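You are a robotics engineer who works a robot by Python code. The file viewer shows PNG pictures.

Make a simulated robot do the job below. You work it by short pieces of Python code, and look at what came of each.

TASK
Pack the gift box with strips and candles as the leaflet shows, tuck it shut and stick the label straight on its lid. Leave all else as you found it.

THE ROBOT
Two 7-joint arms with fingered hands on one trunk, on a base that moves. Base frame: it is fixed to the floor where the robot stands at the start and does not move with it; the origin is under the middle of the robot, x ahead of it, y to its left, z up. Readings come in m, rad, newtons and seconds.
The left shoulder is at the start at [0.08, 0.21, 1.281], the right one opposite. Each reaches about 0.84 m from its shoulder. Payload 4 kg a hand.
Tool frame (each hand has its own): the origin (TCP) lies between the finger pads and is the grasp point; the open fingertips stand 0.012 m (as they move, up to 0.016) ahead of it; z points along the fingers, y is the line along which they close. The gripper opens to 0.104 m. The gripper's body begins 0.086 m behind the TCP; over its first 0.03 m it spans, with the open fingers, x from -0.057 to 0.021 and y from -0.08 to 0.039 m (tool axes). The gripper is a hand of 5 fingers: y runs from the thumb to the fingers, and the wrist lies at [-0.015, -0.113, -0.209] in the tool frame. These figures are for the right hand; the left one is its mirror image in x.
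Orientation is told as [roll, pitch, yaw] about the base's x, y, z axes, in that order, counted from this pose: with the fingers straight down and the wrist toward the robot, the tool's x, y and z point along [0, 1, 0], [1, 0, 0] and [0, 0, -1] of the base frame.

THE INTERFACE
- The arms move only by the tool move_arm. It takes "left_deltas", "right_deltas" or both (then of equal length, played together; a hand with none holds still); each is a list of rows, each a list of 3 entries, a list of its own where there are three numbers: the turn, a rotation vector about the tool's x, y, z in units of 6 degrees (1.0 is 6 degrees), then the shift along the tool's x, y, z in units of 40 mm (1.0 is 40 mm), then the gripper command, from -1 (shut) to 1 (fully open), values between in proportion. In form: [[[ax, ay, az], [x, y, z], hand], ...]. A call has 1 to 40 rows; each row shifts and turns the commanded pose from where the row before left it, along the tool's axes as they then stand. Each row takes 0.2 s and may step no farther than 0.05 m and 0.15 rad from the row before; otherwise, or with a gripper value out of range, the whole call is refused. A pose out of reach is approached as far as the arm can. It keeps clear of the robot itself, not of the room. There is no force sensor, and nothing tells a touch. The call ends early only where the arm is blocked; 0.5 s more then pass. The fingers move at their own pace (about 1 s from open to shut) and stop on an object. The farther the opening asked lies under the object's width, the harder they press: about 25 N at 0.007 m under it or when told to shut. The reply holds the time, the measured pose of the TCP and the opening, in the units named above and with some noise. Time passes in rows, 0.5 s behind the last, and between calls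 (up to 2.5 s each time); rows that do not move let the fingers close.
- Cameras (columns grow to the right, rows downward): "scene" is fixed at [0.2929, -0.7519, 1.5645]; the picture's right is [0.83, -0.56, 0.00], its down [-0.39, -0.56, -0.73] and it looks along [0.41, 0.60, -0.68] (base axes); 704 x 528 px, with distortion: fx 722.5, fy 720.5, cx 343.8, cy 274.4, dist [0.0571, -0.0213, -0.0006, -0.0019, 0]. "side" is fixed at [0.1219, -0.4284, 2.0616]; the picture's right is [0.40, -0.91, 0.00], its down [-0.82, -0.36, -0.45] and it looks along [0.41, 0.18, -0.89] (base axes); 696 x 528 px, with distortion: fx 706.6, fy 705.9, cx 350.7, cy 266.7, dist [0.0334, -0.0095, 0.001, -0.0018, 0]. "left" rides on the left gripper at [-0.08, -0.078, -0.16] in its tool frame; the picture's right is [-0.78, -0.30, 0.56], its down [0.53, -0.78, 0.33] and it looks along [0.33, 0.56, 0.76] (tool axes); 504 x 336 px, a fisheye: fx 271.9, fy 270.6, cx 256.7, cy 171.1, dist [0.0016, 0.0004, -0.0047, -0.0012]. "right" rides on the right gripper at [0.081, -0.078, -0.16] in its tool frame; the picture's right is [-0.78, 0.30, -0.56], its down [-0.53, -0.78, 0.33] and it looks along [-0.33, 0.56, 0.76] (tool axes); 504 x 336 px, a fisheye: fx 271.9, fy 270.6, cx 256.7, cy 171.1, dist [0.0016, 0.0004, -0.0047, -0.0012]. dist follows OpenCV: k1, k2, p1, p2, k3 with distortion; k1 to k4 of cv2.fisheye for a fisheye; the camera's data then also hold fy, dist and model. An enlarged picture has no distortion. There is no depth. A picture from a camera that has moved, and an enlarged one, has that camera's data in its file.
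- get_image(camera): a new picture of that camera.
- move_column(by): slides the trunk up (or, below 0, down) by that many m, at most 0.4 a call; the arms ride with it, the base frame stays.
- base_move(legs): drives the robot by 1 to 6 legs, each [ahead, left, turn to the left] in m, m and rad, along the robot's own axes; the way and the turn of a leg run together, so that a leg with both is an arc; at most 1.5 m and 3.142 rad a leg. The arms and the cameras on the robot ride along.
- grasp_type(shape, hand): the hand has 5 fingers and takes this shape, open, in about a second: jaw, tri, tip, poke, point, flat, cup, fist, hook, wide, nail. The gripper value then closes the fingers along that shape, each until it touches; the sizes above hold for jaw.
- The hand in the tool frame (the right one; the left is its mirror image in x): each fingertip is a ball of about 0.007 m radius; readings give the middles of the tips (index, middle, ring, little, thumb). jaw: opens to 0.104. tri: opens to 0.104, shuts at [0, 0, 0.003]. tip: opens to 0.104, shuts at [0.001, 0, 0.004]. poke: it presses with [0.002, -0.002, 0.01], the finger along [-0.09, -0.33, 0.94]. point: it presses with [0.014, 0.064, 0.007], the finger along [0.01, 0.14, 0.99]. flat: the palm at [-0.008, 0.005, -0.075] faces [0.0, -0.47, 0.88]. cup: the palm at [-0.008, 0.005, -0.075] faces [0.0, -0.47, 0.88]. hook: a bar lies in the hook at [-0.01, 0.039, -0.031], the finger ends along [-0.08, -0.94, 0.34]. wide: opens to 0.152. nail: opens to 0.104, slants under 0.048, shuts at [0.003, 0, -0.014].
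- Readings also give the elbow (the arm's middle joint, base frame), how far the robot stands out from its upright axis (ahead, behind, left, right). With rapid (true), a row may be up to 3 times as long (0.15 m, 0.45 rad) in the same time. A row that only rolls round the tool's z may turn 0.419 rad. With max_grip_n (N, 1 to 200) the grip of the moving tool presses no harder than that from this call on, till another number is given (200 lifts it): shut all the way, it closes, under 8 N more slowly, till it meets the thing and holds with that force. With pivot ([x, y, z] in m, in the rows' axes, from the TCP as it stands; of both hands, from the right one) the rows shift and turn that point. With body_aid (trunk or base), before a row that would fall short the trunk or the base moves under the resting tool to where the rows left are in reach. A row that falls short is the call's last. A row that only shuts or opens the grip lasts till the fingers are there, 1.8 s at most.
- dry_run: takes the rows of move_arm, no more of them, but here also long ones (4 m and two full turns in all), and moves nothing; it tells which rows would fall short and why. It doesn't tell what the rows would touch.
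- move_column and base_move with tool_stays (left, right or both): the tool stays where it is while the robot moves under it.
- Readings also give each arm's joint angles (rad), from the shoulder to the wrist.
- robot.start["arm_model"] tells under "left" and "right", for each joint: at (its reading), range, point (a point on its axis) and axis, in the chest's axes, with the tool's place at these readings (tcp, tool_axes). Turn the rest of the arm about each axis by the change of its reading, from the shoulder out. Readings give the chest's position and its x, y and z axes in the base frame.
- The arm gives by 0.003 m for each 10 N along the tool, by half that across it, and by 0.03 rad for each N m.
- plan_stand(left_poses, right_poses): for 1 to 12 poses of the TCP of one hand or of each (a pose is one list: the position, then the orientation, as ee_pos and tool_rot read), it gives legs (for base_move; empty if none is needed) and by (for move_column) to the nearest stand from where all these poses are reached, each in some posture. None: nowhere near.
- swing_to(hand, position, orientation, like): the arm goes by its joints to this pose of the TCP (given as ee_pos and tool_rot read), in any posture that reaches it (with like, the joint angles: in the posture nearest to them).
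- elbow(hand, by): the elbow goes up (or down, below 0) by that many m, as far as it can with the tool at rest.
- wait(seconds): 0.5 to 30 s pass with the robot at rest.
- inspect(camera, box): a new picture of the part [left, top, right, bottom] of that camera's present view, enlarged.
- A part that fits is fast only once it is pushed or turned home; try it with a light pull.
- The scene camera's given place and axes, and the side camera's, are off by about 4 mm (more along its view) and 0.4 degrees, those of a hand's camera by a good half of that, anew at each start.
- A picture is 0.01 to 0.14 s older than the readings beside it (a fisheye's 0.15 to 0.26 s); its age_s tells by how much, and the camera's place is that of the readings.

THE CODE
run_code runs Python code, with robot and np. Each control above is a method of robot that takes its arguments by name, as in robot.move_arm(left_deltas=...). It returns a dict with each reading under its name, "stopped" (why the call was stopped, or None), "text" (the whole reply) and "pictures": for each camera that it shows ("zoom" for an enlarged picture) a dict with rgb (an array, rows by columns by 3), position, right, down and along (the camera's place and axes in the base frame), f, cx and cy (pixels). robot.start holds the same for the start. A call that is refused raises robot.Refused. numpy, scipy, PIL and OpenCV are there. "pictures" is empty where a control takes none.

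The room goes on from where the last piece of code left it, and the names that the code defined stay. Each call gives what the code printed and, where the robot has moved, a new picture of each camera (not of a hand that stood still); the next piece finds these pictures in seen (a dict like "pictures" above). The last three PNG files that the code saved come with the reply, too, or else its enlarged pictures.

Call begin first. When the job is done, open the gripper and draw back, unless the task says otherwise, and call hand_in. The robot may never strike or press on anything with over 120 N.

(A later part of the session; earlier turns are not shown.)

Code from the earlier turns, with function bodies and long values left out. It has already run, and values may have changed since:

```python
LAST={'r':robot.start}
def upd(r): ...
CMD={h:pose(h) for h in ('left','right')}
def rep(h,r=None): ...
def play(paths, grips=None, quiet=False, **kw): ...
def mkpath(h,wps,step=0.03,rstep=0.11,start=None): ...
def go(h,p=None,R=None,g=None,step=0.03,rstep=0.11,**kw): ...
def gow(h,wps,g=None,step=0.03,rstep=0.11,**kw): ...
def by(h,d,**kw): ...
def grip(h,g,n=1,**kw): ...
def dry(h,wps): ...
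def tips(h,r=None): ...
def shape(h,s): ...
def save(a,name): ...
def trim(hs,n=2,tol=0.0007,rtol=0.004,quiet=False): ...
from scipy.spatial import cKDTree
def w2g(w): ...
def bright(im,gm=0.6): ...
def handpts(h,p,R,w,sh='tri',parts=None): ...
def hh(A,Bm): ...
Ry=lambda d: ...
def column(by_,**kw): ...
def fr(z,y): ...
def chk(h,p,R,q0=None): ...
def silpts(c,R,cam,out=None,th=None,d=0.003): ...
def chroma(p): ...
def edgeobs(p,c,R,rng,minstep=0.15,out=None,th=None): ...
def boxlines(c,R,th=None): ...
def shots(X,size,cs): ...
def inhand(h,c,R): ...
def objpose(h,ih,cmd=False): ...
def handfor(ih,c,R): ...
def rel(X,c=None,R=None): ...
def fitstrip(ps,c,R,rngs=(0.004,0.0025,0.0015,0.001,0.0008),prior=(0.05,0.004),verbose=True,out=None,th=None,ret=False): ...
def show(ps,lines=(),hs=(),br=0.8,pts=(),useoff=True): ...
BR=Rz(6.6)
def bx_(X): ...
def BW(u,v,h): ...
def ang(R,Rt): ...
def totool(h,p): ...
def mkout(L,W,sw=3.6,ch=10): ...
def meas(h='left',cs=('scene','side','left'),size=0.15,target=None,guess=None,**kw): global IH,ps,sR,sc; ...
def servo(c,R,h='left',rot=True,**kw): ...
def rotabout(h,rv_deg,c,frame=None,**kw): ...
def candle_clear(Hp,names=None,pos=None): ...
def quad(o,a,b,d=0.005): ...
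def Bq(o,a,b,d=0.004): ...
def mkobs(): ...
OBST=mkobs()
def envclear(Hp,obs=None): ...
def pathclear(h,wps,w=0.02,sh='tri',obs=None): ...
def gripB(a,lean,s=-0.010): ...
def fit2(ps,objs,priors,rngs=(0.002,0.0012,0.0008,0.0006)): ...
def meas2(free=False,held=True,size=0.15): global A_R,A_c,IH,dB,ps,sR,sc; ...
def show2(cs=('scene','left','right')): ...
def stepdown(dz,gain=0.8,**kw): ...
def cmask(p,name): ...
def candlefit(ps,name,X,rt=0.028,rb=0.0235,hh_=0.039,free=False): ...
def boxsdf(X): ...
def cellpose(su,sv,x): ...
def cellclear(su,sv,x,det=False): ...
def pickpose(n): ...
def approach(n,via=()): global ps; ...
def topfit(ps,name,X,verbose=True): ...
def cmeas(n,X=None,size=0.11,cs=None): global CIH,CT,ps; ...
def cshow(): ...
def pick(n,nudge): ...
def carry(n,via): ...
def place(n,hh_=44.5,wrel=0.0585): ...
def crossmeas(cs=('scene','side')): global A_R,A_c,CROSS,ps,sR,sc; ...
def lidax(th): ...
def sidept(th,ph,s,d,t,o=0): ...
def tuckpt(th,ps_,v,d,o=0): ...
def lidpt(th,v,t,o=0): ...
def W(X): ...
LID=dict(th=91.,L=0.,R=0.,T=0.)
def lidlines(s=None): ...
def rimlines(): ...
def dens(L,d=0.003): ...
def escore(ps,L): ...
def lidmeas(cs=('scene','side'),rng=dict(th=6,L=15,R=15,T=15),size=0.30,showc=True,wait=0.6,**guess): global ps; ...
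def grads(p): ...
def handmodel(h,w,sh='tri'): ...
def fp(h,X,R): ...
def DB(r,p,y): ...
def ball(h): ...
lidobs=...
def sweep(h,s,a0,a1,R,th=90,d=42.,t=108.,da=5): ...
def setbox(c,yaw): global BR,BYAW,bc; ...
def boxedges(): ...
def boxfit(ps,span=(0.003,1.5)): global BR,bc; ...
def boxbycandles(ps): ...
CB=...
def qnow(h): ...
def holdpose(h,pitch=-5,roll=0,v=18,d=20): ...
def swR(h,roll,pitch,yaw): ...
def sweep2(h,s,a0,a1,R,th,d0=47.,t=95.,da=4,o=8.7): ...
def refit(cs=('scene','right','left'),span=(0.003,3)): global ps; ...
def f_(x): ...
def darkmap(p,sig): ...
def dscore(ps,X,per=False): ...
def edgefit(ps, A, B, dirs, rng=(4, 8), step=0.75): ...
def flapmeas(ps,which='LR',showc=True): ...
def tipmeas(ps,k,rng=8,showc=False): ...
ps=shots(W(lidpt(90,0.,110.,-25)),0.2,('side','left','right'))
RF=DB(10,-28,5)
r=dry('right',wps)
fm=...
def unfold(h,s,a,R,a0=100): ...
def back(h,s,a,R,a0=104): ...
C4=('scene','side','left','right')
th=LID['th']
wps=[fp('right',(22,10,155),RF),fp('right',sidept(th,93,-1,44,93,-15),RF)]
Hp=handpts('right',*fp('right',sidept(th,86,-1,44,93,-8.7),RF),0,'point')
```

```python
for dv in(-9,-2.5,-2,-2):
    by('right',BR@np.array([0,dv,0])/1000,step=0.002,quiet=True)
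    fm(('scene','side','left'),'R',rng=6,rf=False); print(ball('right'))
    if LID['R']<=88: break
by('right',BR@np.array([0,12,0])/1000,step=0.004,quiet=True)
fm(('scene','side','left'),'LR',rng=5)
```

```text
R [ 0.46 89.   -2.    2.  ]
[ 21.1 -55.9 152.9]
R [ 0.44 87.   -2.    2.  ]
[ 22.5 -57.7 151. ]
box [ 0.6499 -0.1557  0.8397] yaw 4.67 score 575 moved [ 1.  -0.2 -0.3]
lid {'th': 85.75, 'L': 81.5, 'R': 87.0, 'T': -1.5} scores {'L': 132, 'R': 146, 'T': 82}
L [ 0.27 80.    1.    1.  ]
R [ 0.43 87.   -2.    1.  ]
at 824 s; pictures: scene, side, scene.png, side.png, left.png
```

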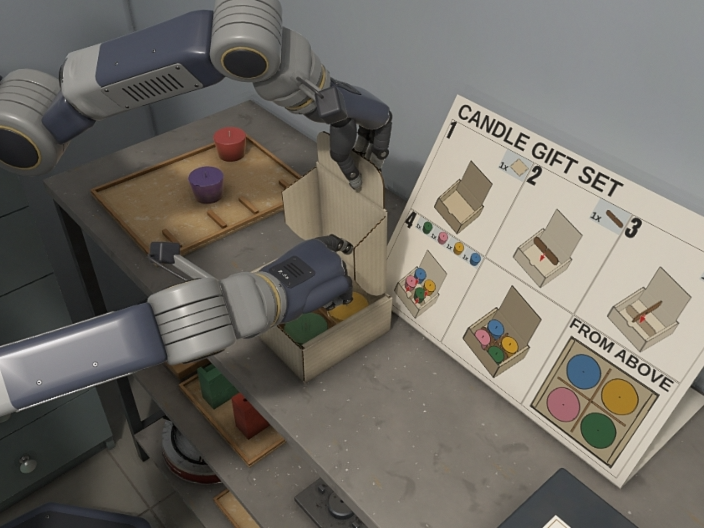

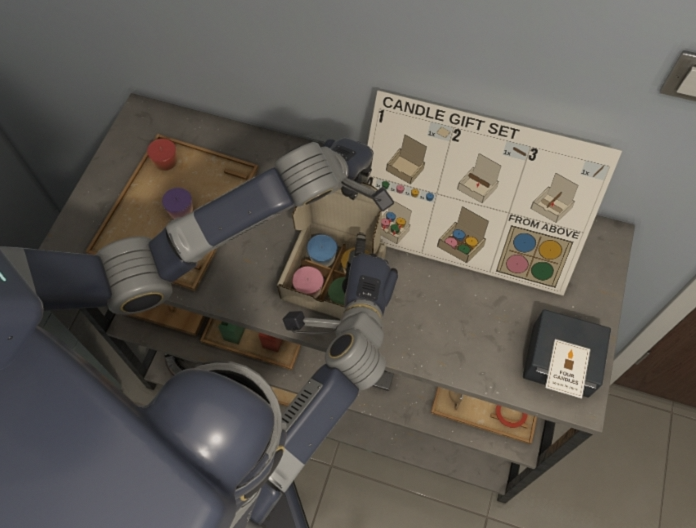

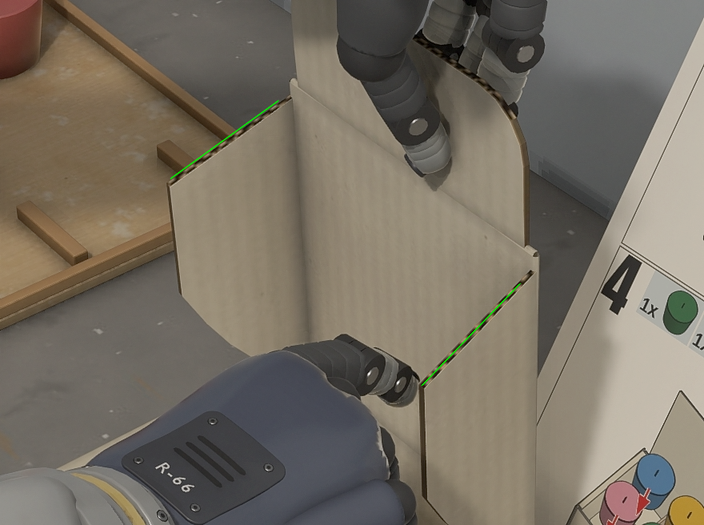

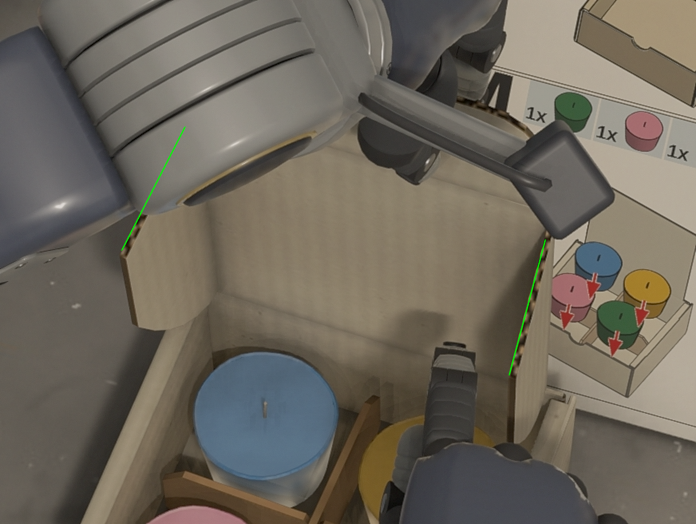

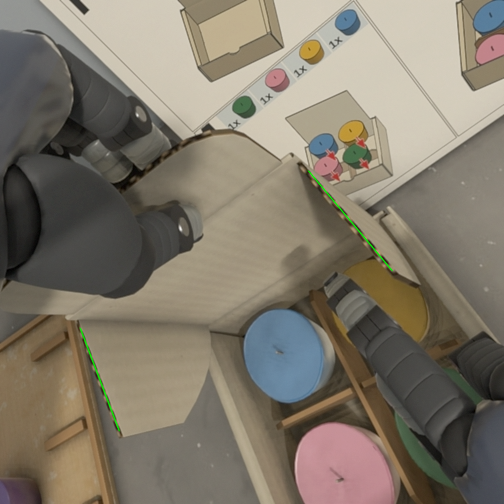

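```python
LID.update(L=81.,R=87.)
gow('right',[fp('right',(-25,-35,170),RF),fp('right',(-20,-200,190),swR('right',40,-15,15))],step=0.025)
refit(C4,span=(0.003,1.5)); lidmeas(cs=C4,rng=dict(th=3,L=0,R=0,T=6),wait=0)
print(bx_(tips('left'))); rep('left')
def tuckpose(th,psi,ref):
    # hand pose that keeps its place on the tuck flap
    th0,ps0,p0,R0=ref
    dR=BR@Ry(-((psi-ps0)-(th-th0)))@BR.T
    return W(tuckpt(th,psi,0.,0.))+dR@(p0-W(tuckpt(th0,ps0,0.,0.))),dR@R0
REF=(LID['th'],LID['T'],*CMD['left'])
print(bx_(tuckpose(90,90,REF)[0]), tuckpt(90,90,-20.,20.), tuckpose(90,90,REF)[1][:,2])
q=qnow('left')
for th_,ps_ in((88,15),(90,30),(93,45),(96,60),(99,75),(102,90),(104,100)):
    p,R=tuckpose(th_,ps_,REF); q=chk('left',p,R,q); ob=lidobs({**LID,'th':th_,'T':ps_}); ob.pop('T')
    print(th_,ps_,envclear(handpts('left',p,R,0.003,'jaw'),ob),hh(handpts('left',p,R,0.003,'jaw'),handpts('right',*CMD['right'],0,'point')))
```

```text
right pos [ 0.5861 -0.3732  1.0066] rpy [ 40.9 -11.1   9.9] w 0.0961 err mm [-3.2  3.6 -2.3] deg [-0.1  0.4 -0.1] q [ 0.6   0.44  0.39  1.37  0.94 -1.87 -0.68]
box [ 0.6503 -0.1555  0.8397] yaw 4.41 score 1302 moved [ 0.3  0.2 -0.3]
lid {'th': 85.75, 'L': 81.0, 'R': 87.0, 'T': 0.0} scores {'L': 197, 'R': 191, 'T': 136}
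[[ 67.9 -26.5 223.8]
 [ 67.9  -8.9 224.9]
 [ 67.8   6.7 229. ]
 [ 66.8  22.2 240.4]
 [ 55.  -19.5 225.3]]
left pos [ 0.7132 -0.171   1.0671] rpy [ 0.  -3.2 -1. ] w 0.0 err mm [ 0.7 -0.3 -0.1] deg [-0.  -0.2 -0.3] q [-0.65  0.93 -0.18  1.06 -0.33 -1.46  0.73]
[ 50.2 -19.9 207. ] [ 52. -20. 206.] [ 0.9971  0.0723 -0.022 ]
   left [-0.63  0.81 -0.31  1.17 -0.48 -1.35  0.85] err 0.0 margin 0.66 elbow [0.3888 0.0645 1.1111] wrist [ 0.5476 -0.1573  1.2377]
88 15 (0.0133, 'lid', 'thumb') (0.1686, 'cam', 'thumb')
   left [-0.64  0.69 -0.38  1.22 -0.72 -1.23  1.  ] err 0.0 margin 0.78 elbow [0.3669 0.0802 1.089 ] wrist [ 0.5137 -0.1599  1.1947]
90 30 (0.0132, 'lid', 'thumb') (0.1477, 'cam', 'thumb')
   left [-0.63  0.61 -0.44  1.19 -0.99 -1.13  1.21] err 0.0 margin 0.88 elbow [0.3528 0.0938 1.0761] wrist [ 0.4948 -0.1613  1.148 ]
93 45 (0.013, 'lid', 'thumb') (0.1289, 'cam', 'thumb')
   left [-0.6   0.57 -0.54  1.09 -1.27 -1.09  1.47] err 0.0 margin 0.91 elbow [0.3481 0.1039 1.0706] wrist [ 0.486  -0.162   1.0963]
96 60 (0.0129, 'lid', 'thumb') (0.1126, 'cam', 'thumb')
   left [-0.58  0.59 -0.65  0.91 -1.52 -1.16  1.77] err 0.0 margin 0.85 elbow [0.3548 0.1058 1.0734] wrist [ 0.4882 -0.1618  1.0421]
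99 75 (0.0126, 'lid', 'thumb') (0.1046, 'cam', 'thumb')
   left [-0.61  0.66 -0.76  0.61 -1.69 -1.32  2.06] err 0.001 margin 0.58 elbow [0.3699 0.0907 1.0868] wrist [ 0.5014 -0.1608  0.9875]
102 90 (0.0111, 'lid', 'thumb') (0.1073, 'cam', 'index')
   left [-0.72  0.77 -0.8   0.27 -1.71 -1.47  2.28] err 0.001 margin 0.24 elbow [0.379  0.0584 1.1071] wrist [ 0.5163 -0.1596  0.9522]
104 100 (0.0093, 'lid', 'thumb') (0.1095, 'cam', 'index')
at 827 s; pictures: scene, right, side, side.png, left.png, right.png
```

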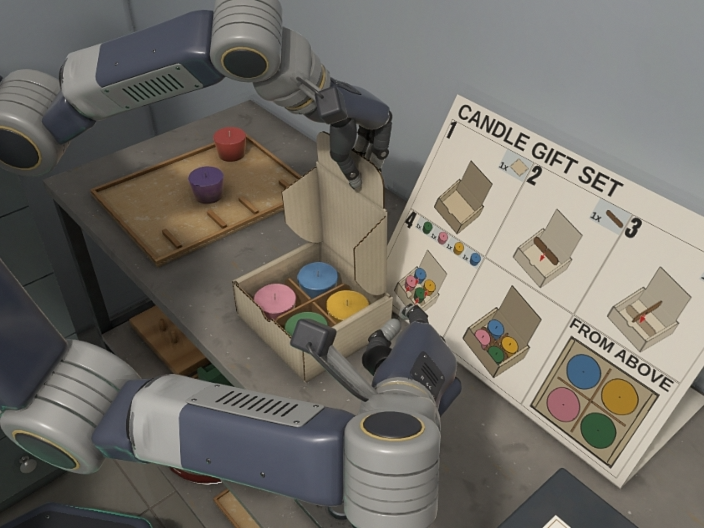

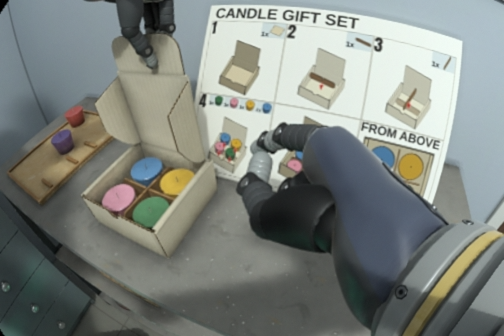

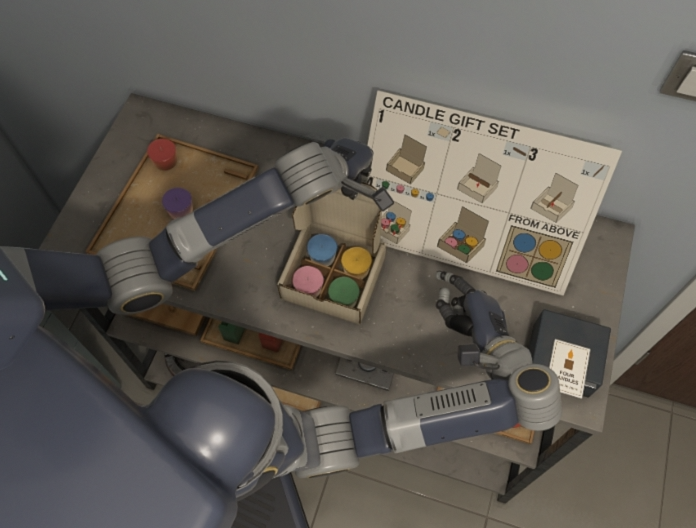

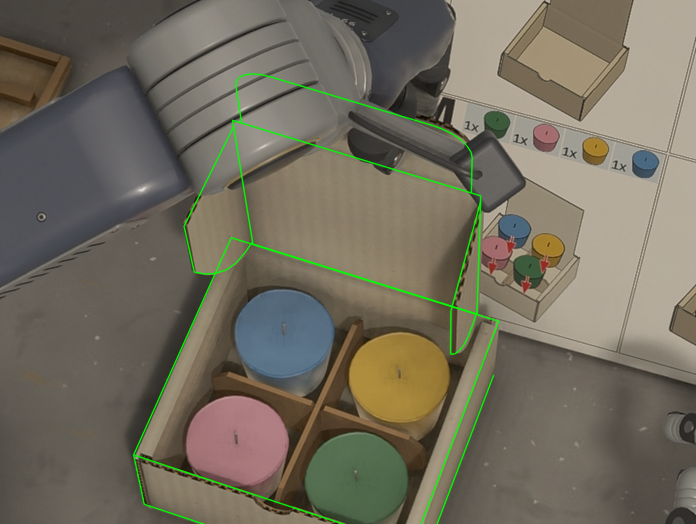

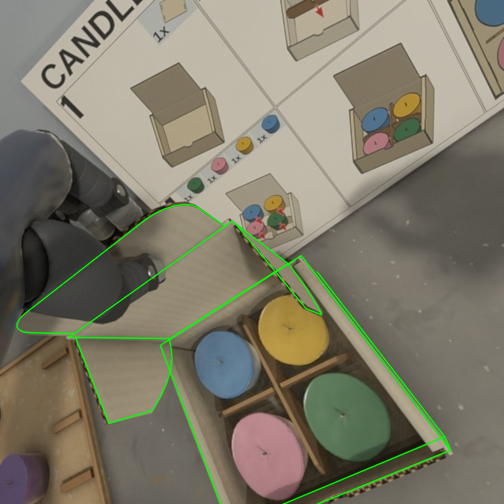

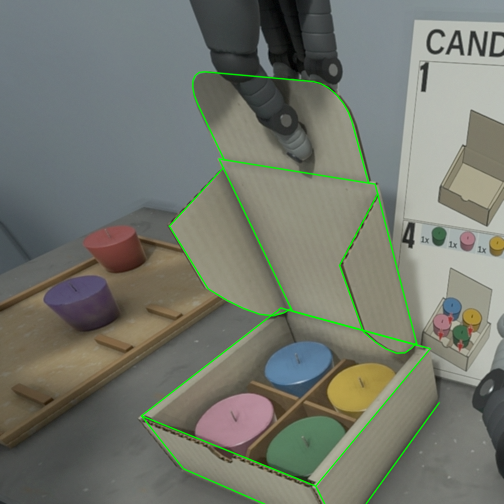

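```python
def tuckmove(a,b,n=None):
    n=n or int(abs(b[1]-a[1])/4+abs(b[0]-a[0])/4)+1
    return play({'left':[tuckpose(*(np.array(a)+(np.array(b)-np.array(a))*k/n),REF) for k in range(1,n+1)]})
tuckmove((85.75,0),(90,35))
C3=('scene','side','right')
refit(C3,span=(0.0045,3)); lidmeas(cs=C3,rng=dict(th=6,L=0,R=0,T=21),wait=0,th=89.,T=28.)
print(LAST['r']['left_fingertips'])
```

```text
left pos [ 0.7118 -0.1708  1.0665] rpy [  3.6 -33.7  -2.2] w 0.0 err mm [-0.1 -0.1  2.3] deg [ 0.4 -0.1 -0.3] q [-0.64  0.65 -0.4   1.24 -0.83 -1.19  1.07]
box [ 0.6519 -0.1581  0.8397] yaw 7.35 score 864 moved [ 1.6 -2.6  2.9]
lid {'th': 88.25, 'L': 81.0, 'R': 87.0, 'T': 19.0} scores {'L': 105, 'R': 125, 'T': 82}
[[-0.0056, 0.0067, 0.0039], [0.0103, 0.0047, 0.0029], [0.0273, 0.0039, -0.0009], [0.0428, 0.0043, -0.0117], [0.0001, -0.0067, 0.0017]]
at 830 s; pictures: scene, left, side, scene.png, side.png, right.png
```

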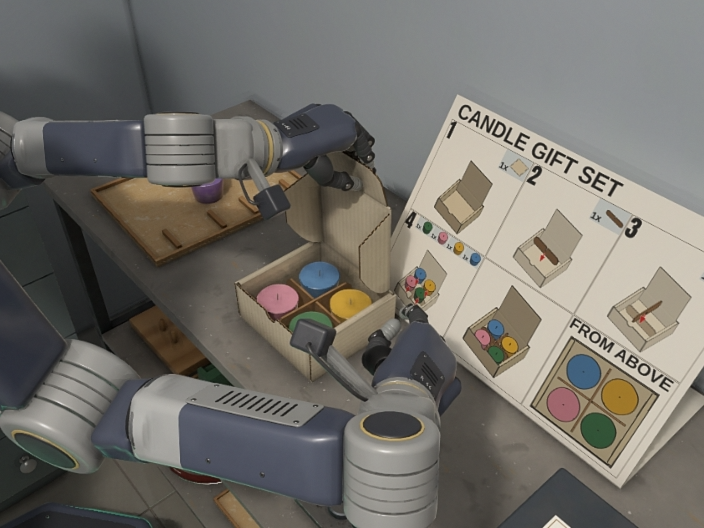

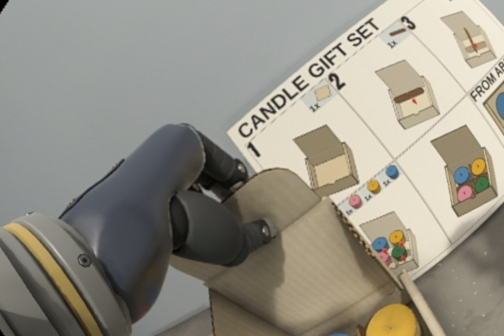

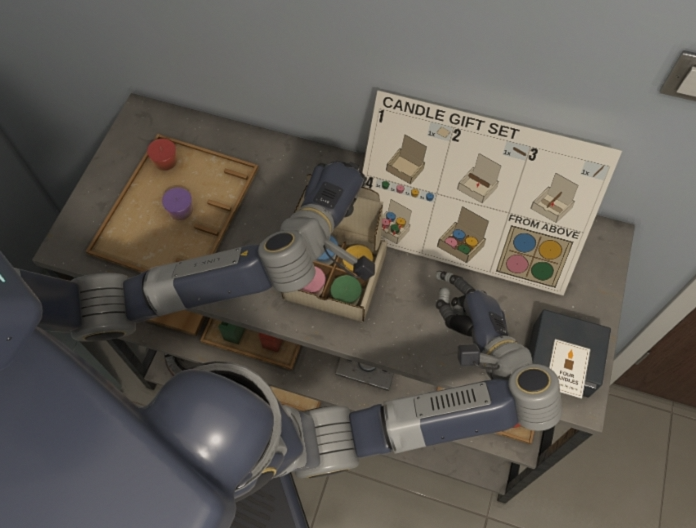

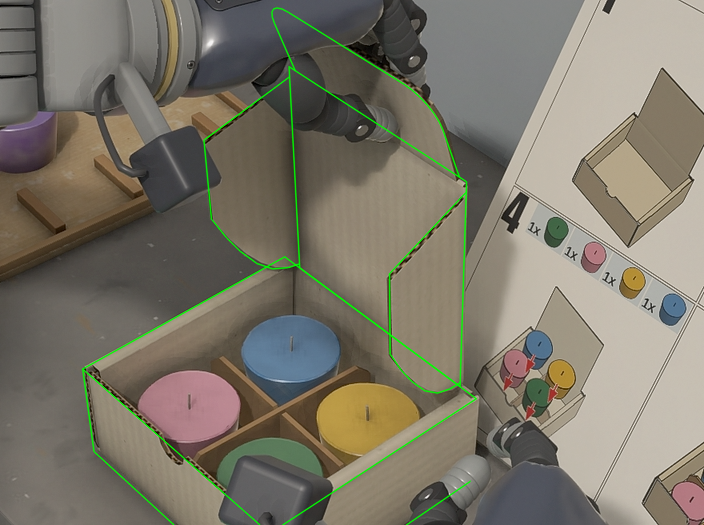

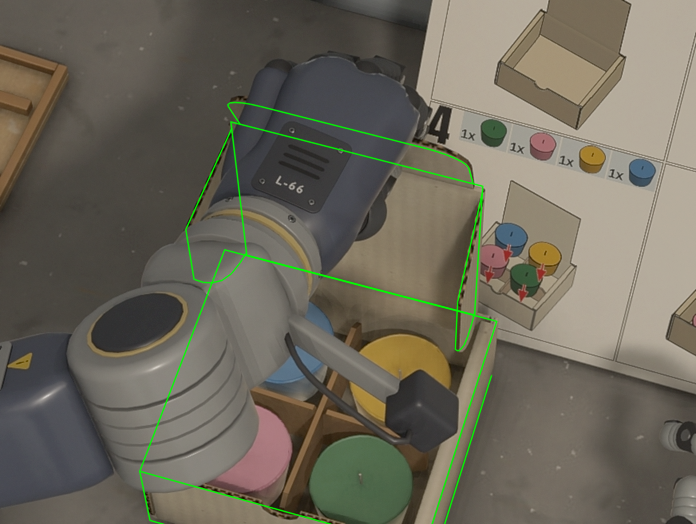

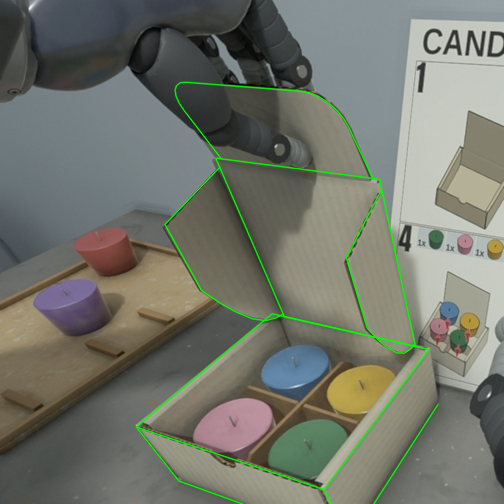

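```python
REF=(LID['th'],LID['T'],*CMD['left'])
tuckmove((LID['th'],LID['T']),(94,55))
refit(C3,span=(0.0045,3)); lidmeas(cs=C3,rng=dict(th=6,L=0,R=0,T=18),wait=0,th=93.,T=52.)
print(LAST['r']['left_fingertips'], bx_(tips('left')))
```

```text
left pos [ 0.7176 -0.1713  1.0588] rpy [ 13.7 -63.4 -10.5] w 0.0 err mm [-0.5 -1.4  2.3] deg [ 0.2 -0.3 -0.6] q [-0.59  0.56 -0.63  0.97 -1.52 -1.15  1.69]
box [ 0.6538 -0.1574  0.8397] yaw 6.59 score 812 moved [ 1.9  0.7 -0.8]
lid {'th': 93.0, 'L': 81.0, 'R': 87.0, 'T': 52.0} scores {'L': 104, 'R': 152, 'T': 80}
[[-0.0056, 0.0067, 0.0039], [0.0106, 0.0051, 0.0043], [0.0273, 0.0039, -0.0009], [0.0431, 0.0039, -0.0124], [-0.001, -0.0073, 0.0022]] [[ 67.7 -27.8 222.6]
 [ 68.7 -11.5 222.8]
 [ 64.9   5.3 225.8]
 [ 55.9  21.3 232.5]
 [ 60.5 -21.3 211.4]]
at 833 s; pictures: scene, left, side, scene.png, side.png, right.png
```

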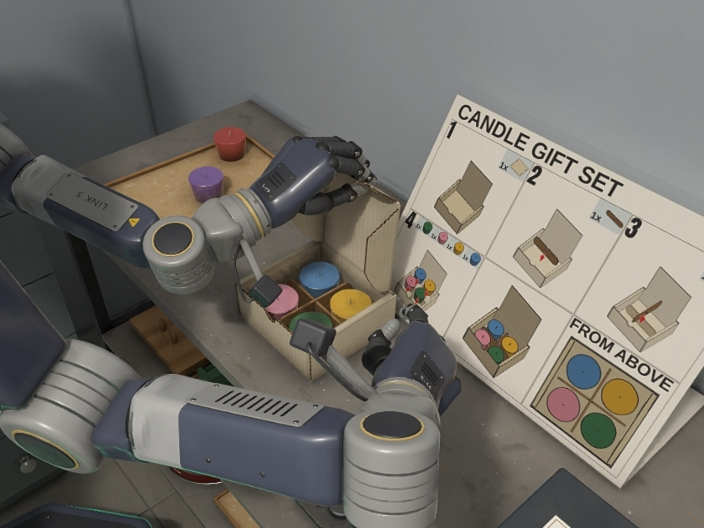

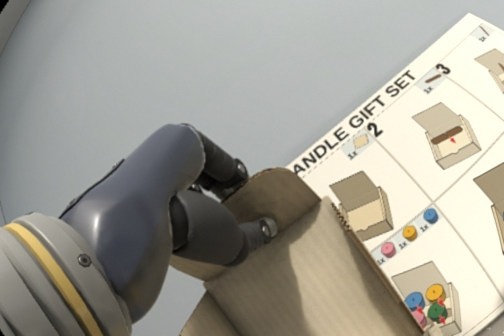

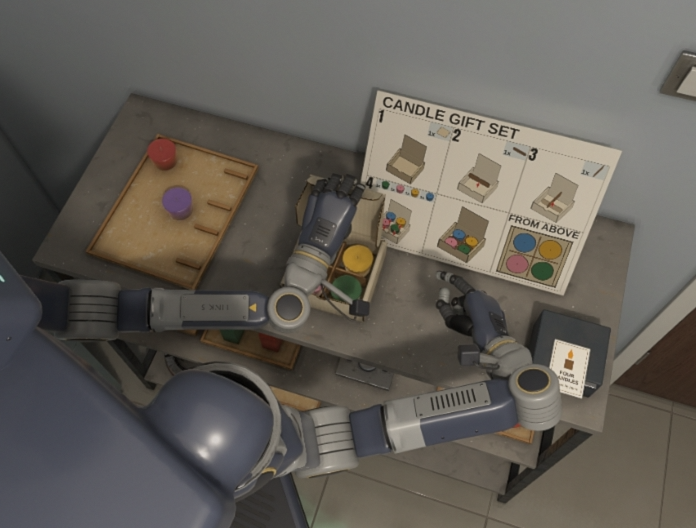

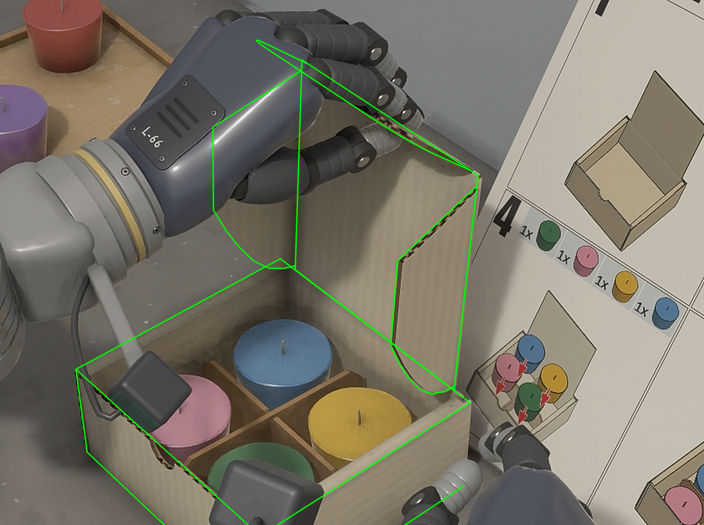

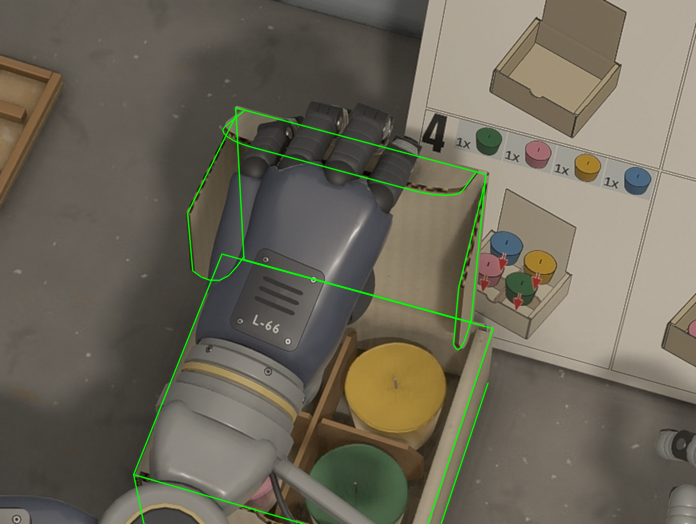

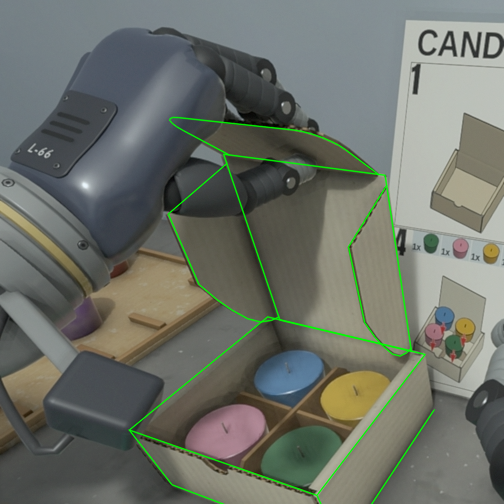

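```python
REF=(LID['th'],LID['T'],*CMD['left'])
q=qnow('left')
for th_,ps_ in((100,70),(106,82),(110,90),(114,94)):
    p,R=tuckpose(th_,ps_,REF); q=chk('left',p,R,q); ob=lidobs({**LID,'th':th_,'T':ps_}); 
    lf=cKDTree(OBST['leaflet']).query(np.vstack([ob['lid'],ob['R'],ob['T']]))[0].min()
    ob.pop('T'); Hp=handpts('left',p,R,0.003,'jaw')
    print(th_,ps_,envclear(Hp,ob),envclear(Hp,{'w':OBST['walls']}),envclear(Hp,{'l':OBST['leaflet']}),'lid-leaflet',round(lf,3))
r=dry('left',[tuckpose(100,70,REF),tuckpose(110,90,REF)])
```

```text
left [-0.6   0.65 -0.74  0.67 -1.67 -1.28  1.97] err 0.001 margin 0.64 elbow [0.3684 0.0946 1.0845] wrist [ 0.5009 -0.1612  0.9984]
100 70 (0.0096, 'lid', 'thumb') (0.0763, 'w', 'wrist') (0.1033, 'l', 'thumb') lid-leaflet 0.043
   left [-0.66  0.75 -0.79  0.4  -1.7  -1.38  2.16] err 0.001 margin 0.37 elbow [0.3813 0.0719 1.1019] wrist [ 0.5213 -0.1588  0.9694]
106 82 (0.0081, 'lid', 'thumb') (0.0409, 'w', 'wrist') (0.0811, 'table', 'wrist') lid-leaflet 0.043
   left [-0.8   0.86 -0.81  0.04 -1.66 -1.46  2.37] err 0.002 margin 0.01 elbow [0.3839 0.0325 1.1269] wrist [ 0.536  -0.1569  0.9498]
110 90 (0.0067, 'lid', 'thumb') (0.0162, 'w', 'wrist') (0.0613, 'table', 'wrist') lid-leaflet 0.043
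   left [-0.78  0.87 -0.81  0.03 -1.67 -1.43  2.38] err 0.045 margin 0.0 elbow [0.3867 0.0342 1.128 ] wrist [ 0.5425 -0.1522  0.9508]
114 94 (0.0058, 'lid', 'thumb') (0.0072, 'w', 'wrist') (0.0576, 'table', 'wrist') lid-leaflet 0.043
every row is in reach
left fingertips at the last pose, as now bent (base frame): [[0.762, -0.173, 1.047], [0.761, -0.156, 1.048], [0.754, -0.14, 1.049], [0.742, -0.126, 1.052], [0.758, -0.167, 1.034]]
at 833 s; pictures: scene, side
```

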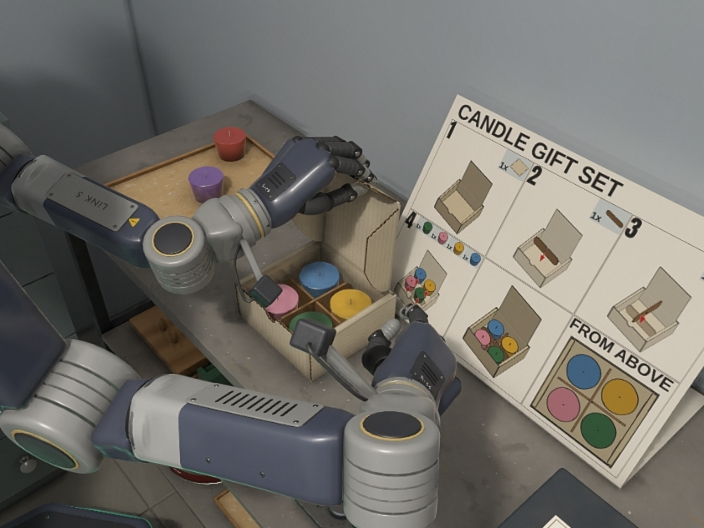

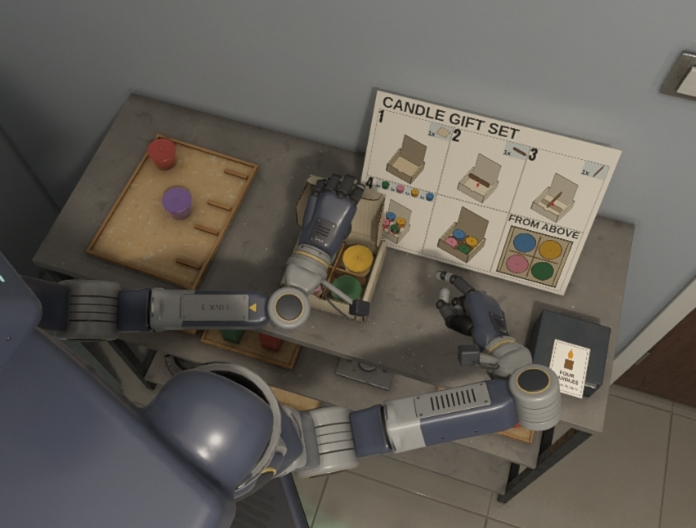

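```python
tuckmove((LID['th'],LID['T']),(104,80))
refit(C3,span=(0.0045,3)); lidmeas(cs=C3,rng=dict(th=6,L=0,R=0,T=12),wait=0,th=104.,T=78.)
st1=dict(LID)
tuckmove((104,80),(92,36))
refit(C3,span=(0.0045,3)); lidmeas(cs=C3,rng=dict(th=6,L=0,R=0,T=15),wait=0,th=92.,T=42.,showc=False)
```

```text
left pos [ 0.742  -0.1703  1.0477] rpy [ 40.3 -78.4 -36.3] w 0.0 err mm [-0.3 -3.2  0.7] deg [ 0.6 -0.2 -0.8] q [-0.66  0.72 -0.74  0.44 -1.76 -1.36  2.14]
box [ 0.6559 -0.1575  0.8397] yaw 5.28 score 777 moved [ 2.1 -0.1 -1.3]
lid {'th': 106.25, 'L': 81.0, 'R': 87.0, 'T': 88.5} scores {'L': 52, 'R': 124, 'T': 54}
left pos [ 0.7196 -0.1714  1.0605] rpy [  7.6 -48.7  -5.2] w 0.0 err mm [ 0.5 -1.6 -0.6] deg [ 0.  -0.2 -0.4] q [-0.61  0.57 -0.5   1.14 -1.18 -1.09  1.36]
box [ 0.6561 -0.1574  0.8397] yaw 6.63 score 756 moved [0.2 0.1 1.4]
lid {'th': 94.25, 'L': 81.0, 'R': 87.0, 'T': 51.0} scores {'L': 78, 'R': 120, 'T': 76}
at 840 s; pictures: scene, left, side, scene.png, side.png, right.png
```

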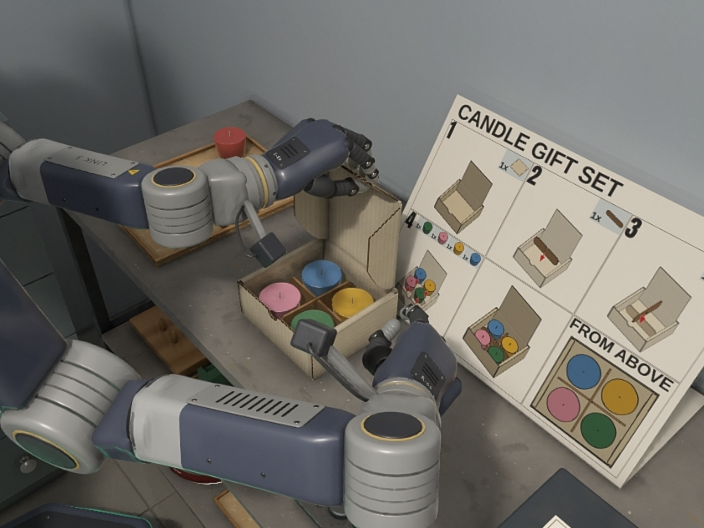

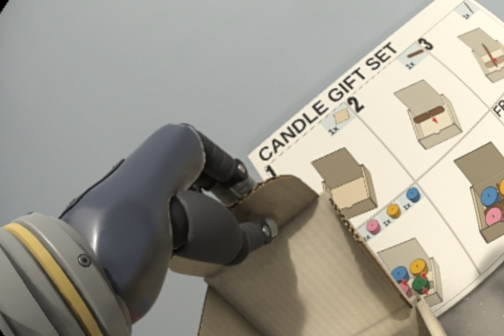

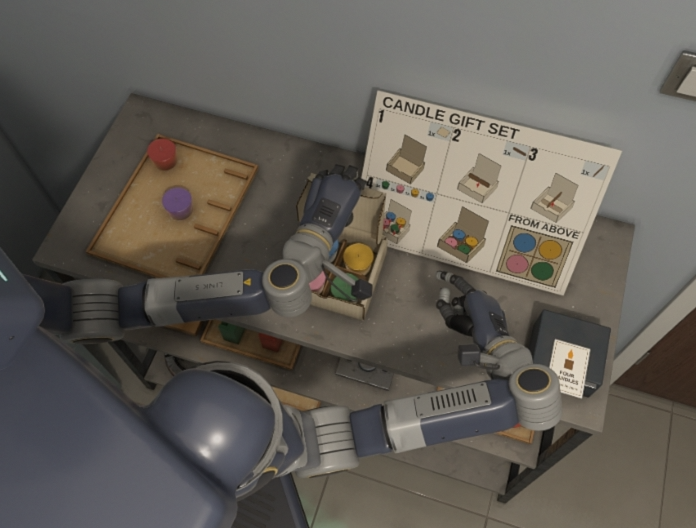

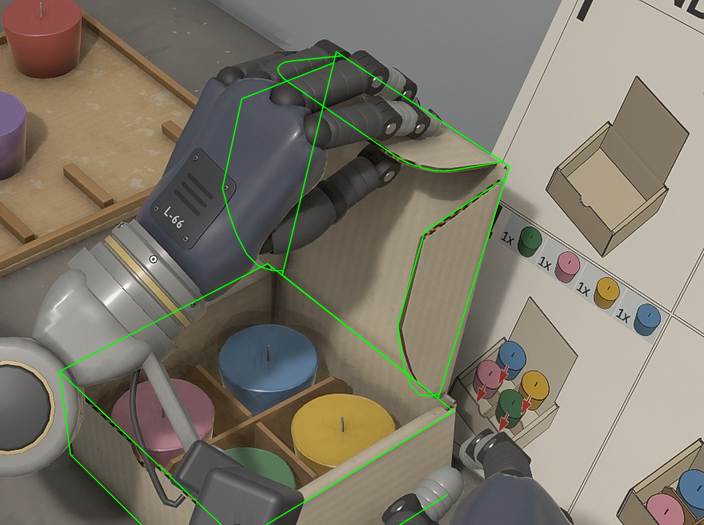

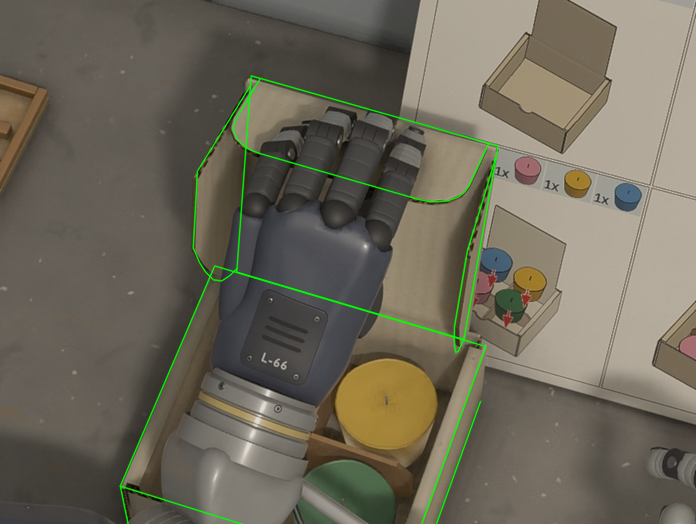

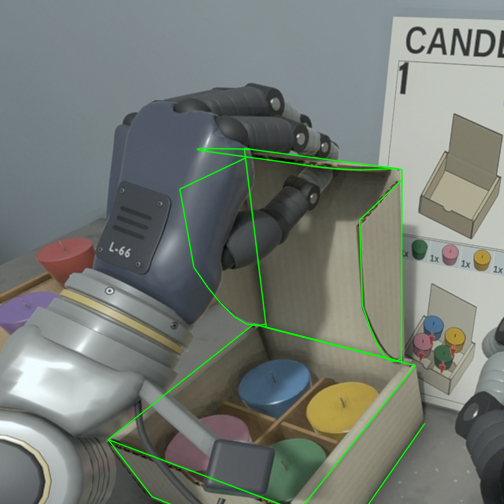

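```python
grip('left',w2g(0.034),4)
p,R=CMD['left']
dflap=BR@(tuckpt(94,51,0.,1.)-tuckpt(94,51,0.,0.))
go('left',p+dflap*0.07,R,step=0.012)
gow('left',[(p+dflap*0.07+np.array([-0.02,0.13,0.02]),DB(-20,-25,-5))])
shape('left','point')
refit(C4,span=(0.003,1.5)); lidmeas(cs=C4,rng=dict(th=6,L=7.5,R=6,T=12),wait=0,th=92.,T=50.)
```

```text
left pos [ 0.7202 -0.1721  1.0619] rpy [  7.6 -48.8  -5.2] w 0.0329 err mm [ 1.1 -2.3  0.8] deg [ 0.  -0.2 -0.4] q [-0.61  0.57 -0.5   1.14 -1.18 -1.09  1.35]
left pos [ 0.6682 -0.1786  1.1119] rpy [  7.6 -48.8  -5.2] w 0.0329 err mm [-0.  -2.8  3.1] deg [ 0.  -0.2 -0.4] q [-0.68  0.55 -0.51  1.36 -1.14 -1.25  1.18]
left pos [ 0.6469 -0.045   1.1303] rpy [-19.8 -24.9   1.3] w 0.0329 err mm [-1.3  0.8  1.5] deg [ 0.2  0.1 -0.2] q [-0.33  0.31 -0.24  2.01 -0.23 -1.22  0.62]
left point [[-0.0134, 0.0646, -0.0009], [0.01, -0.0091, -0.0526], [0.0255, -0.0101, -0.059], [0.0368, -0.0093, -0.0609], [-0.018, 0.0328, -0.0277]] 0.0
box [ 0.6583 -0.1561  0.8397] yaw 6.3 score 1275 moved [ 2.1  1.4 -0.3]
lid {'th': 95.75, 'L': 81.0, 'R': 87.0, 'T': 50.0} scores {'L': 193, 'R': 165, 'T': 216}
at 848 s; pictures: scene, left, side, side.png, left.png, right.png
```

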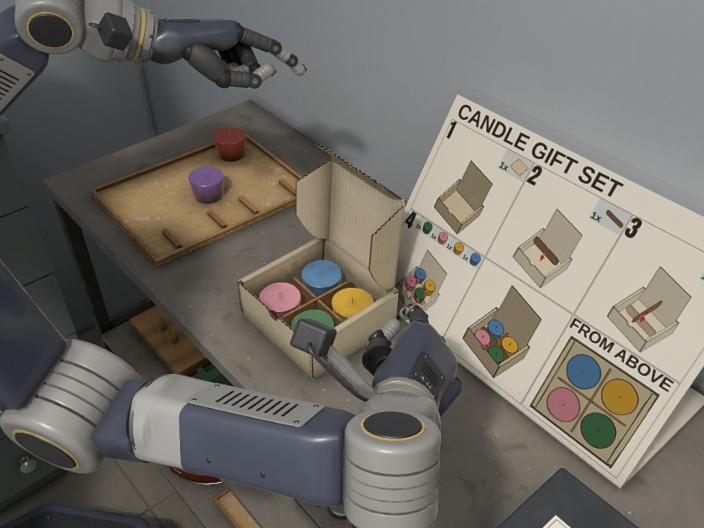

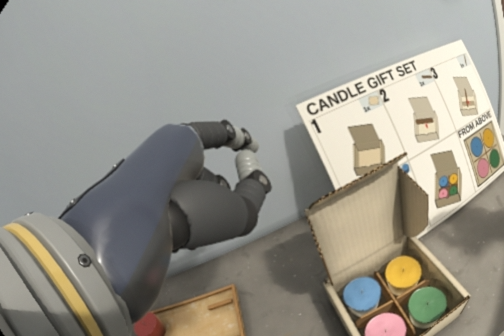

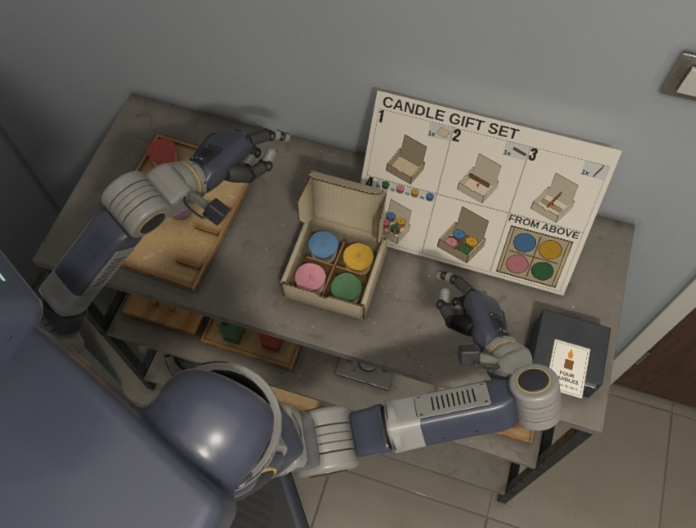

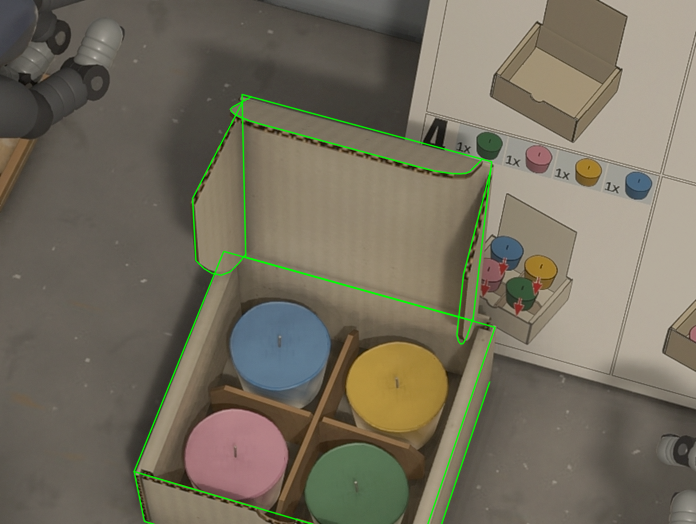

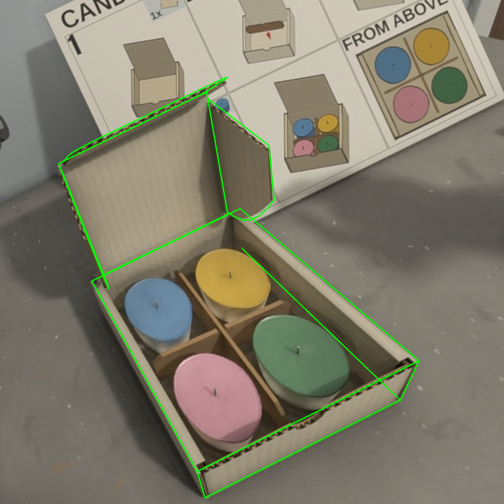

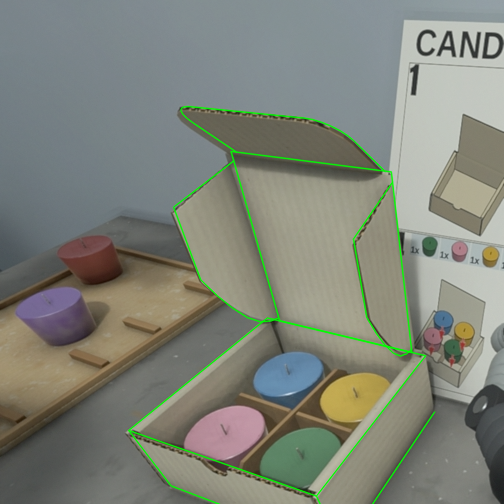

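```python
ps=shots(BW(0,0,45),0.22,('side','scene','left'))
for n in CB:
    X=topfit(ps,n,W([*CB[n][:2],42.7]),verbose=False); print(n,bx_(X))
RL=swR('left',50,-7,10); th=LID['th']
wps=[fp('left',(40,150,200),RL),fp('left',sidept(th,81,1,43,92,15),RL)]
print(pathclear('left',wps,0,'point',lidobs()))
r=dry('left',wps)
if 'every row' in r['text']:
    gow('left',wps,step=0.02); trim('left')
    fm(C4,'L',rng=5,rf=False); print(ball('left'),sidept(th,87,1,43,92,8.7))
```

```text
green [-36.9 -34.3  42.6]
pink [-37.4  35.9  42.9]
yellow [ 30.3 -36.5  41.9]
blue [35.  34.9 42.6]
(0.0082, 'L', 'index')
every row is in reach
left fingertips at the last pose, as now bent (base frame): [[0.692, -0.065, 1.001], [0.619, -0.008, 1.013], [0.616, 0.005, 1.005], [0.617, 0.017, 0.999], [0.657, -0.048, 1.019]]
left pos [ 0.6301 -0.0582  0.9852] rpy [-50.   -4.5   1.4] w 0.0 err mm [ 2.  -1.3  0.4] deg [ 0.2  0.  -0.3] q [-0.14  0.06 -0.11  1.68  0.63 -0.8   0.33]
left pos [ 0.6264 -0.0563  0.9865] rpy [-50.4  -4.6   1.8] w 0.0 err mm [-1.7  0.6  1.7] deg [-0.2 -0.1  0.1] q [-0.14  0.04 -0.11  1.69  0.63 -0.79  0.34]
L [ 0.53 81.5  -1.    2.  ]
[ 39.8  88.3 162.1] [ 38.9453  77.9385 160.2937]
at 855 s; pictures: scene, left, side, side.png, left.png, right.png
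```

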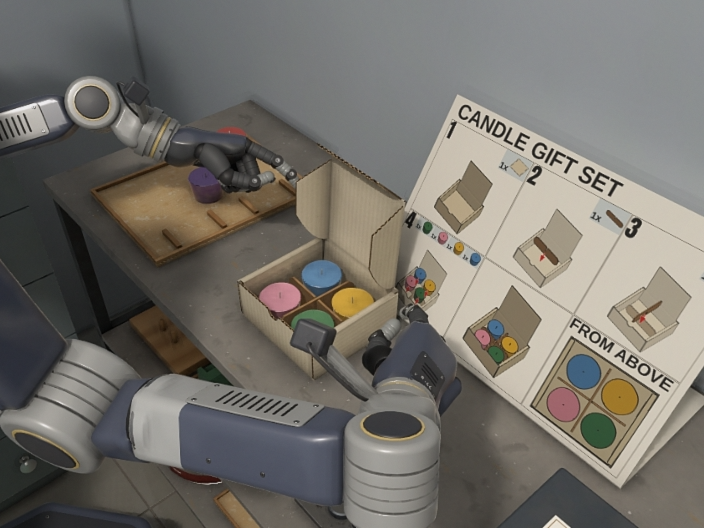

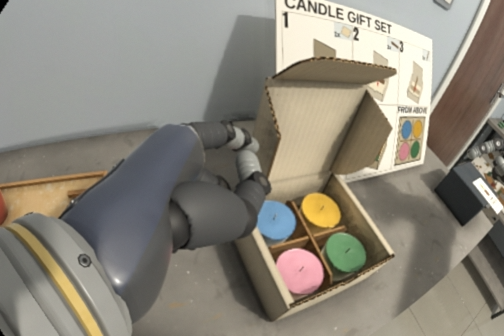

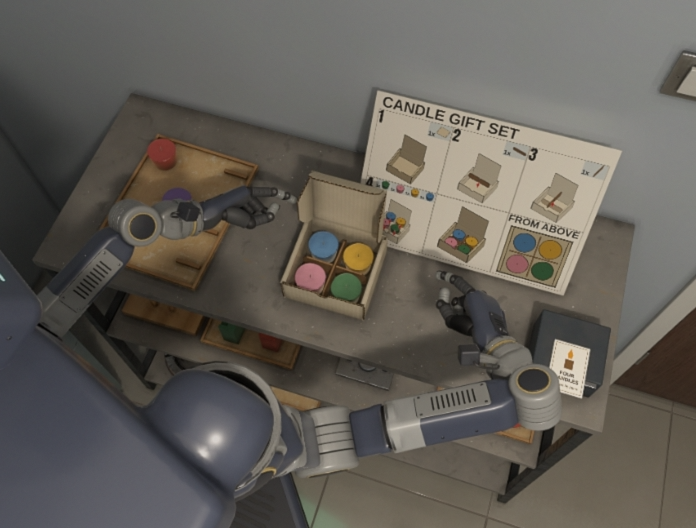

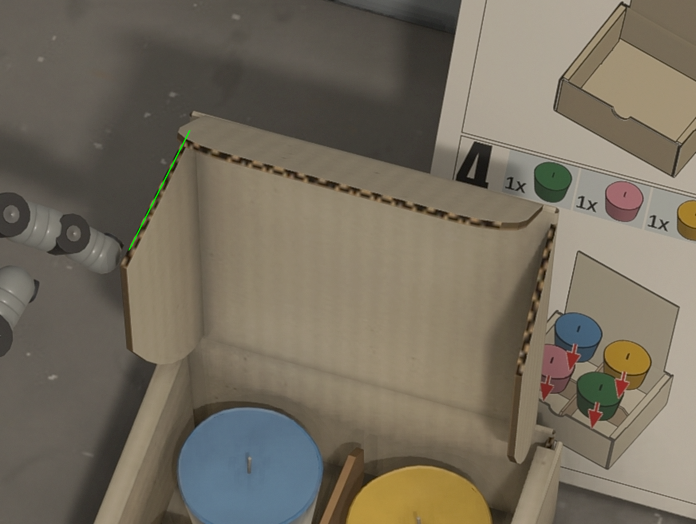

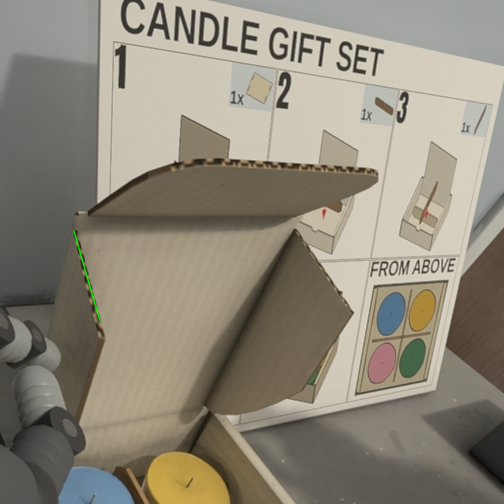

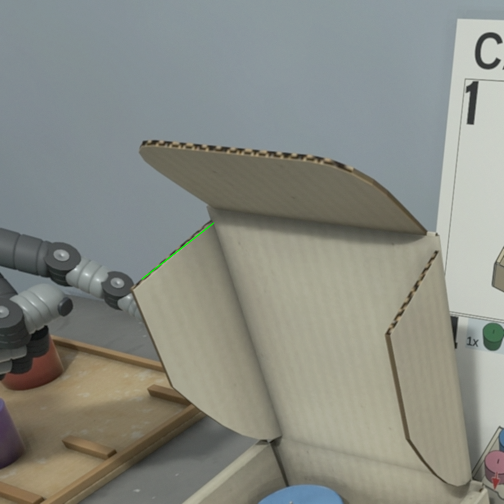

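```python
for dv in(-8,-2,-1.5,-1.5,-1.5):
    by('left',BR@np.array([0,dv,0])/1000,step=0.002,quiet=True)
    fm(C4,'L',rng=5,rf=False); print(ball('left'))
    if LID['L']>=86.5: break
by('left',BR@np.array([0,25,10])/1000,step=0.006,quiet=True)
fm(C4,'LR',rng=4,rf=False)
ps=shots(BW(-30,0,60),0.2,C4)
EU=np.array([1.,0,0]); EH=np.array([0,0,1.])
for a,b in((20,68),(-68,-20)):
    print(edgefit(ps,np.array([-70.,a,65]),np.array([-70.,b,65]),[EU,EH],rng=(5,5)))
ps2=shots(W(tuckpt(LID['th'],50,0.,50.)),0.2,C4)
A,B,s_=edgefit(ps2,tuckpt(LID['th'],50,-40.,57.),tuckpt(LID['th'],50,40.,57.),[EU,EH],rng=(4,4)); print(A,B,s_,tuckpt(LID['th'],50,0.,57.))
for p in ps: save(bright(p['rgb'],0.7),p['cam']+'.png') if p['cam']!='scene' else None
```

```text
L [ 0.56 80.   -2.   -2.  ]
[ 41.7  80.  161.3]
L [ 0.47 81.   -3.   -1.  ]
[ 40.9  78.9 161.4]
L [ 0.53 82.5  -2.   -1.  ]
[ 40.7  78.6 160.9]
L [ 0.53 86.5  -2.   -1.  ]
[ 40.8  74.8 160.5]
L [ 0.52 87.   -2.    0.  ]
R [ 0.56 86.5  -3.    0.  ]
(array([-75.551 ,  20.    ,  66.3625]), array([-75.5598,  68.    ,  64.562 ]), array([0.21, 0.17, 0.17, 0.02]))
(array([-72.1872, -68.    ,  62.891 ]), array([-71.9309, -20.    ,  66.7937]), array([0.06, 0.07, 0.19, 0.12]))
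[ 45.6825 -40.     245.2338] [ 45.7432  40.     244.6187] [0.16 0.24 0.11 0.09] [ 46.4026   0.     246.1173]
at 862 s; pictures: scene, left, side, side.png, left.png, right.png
```

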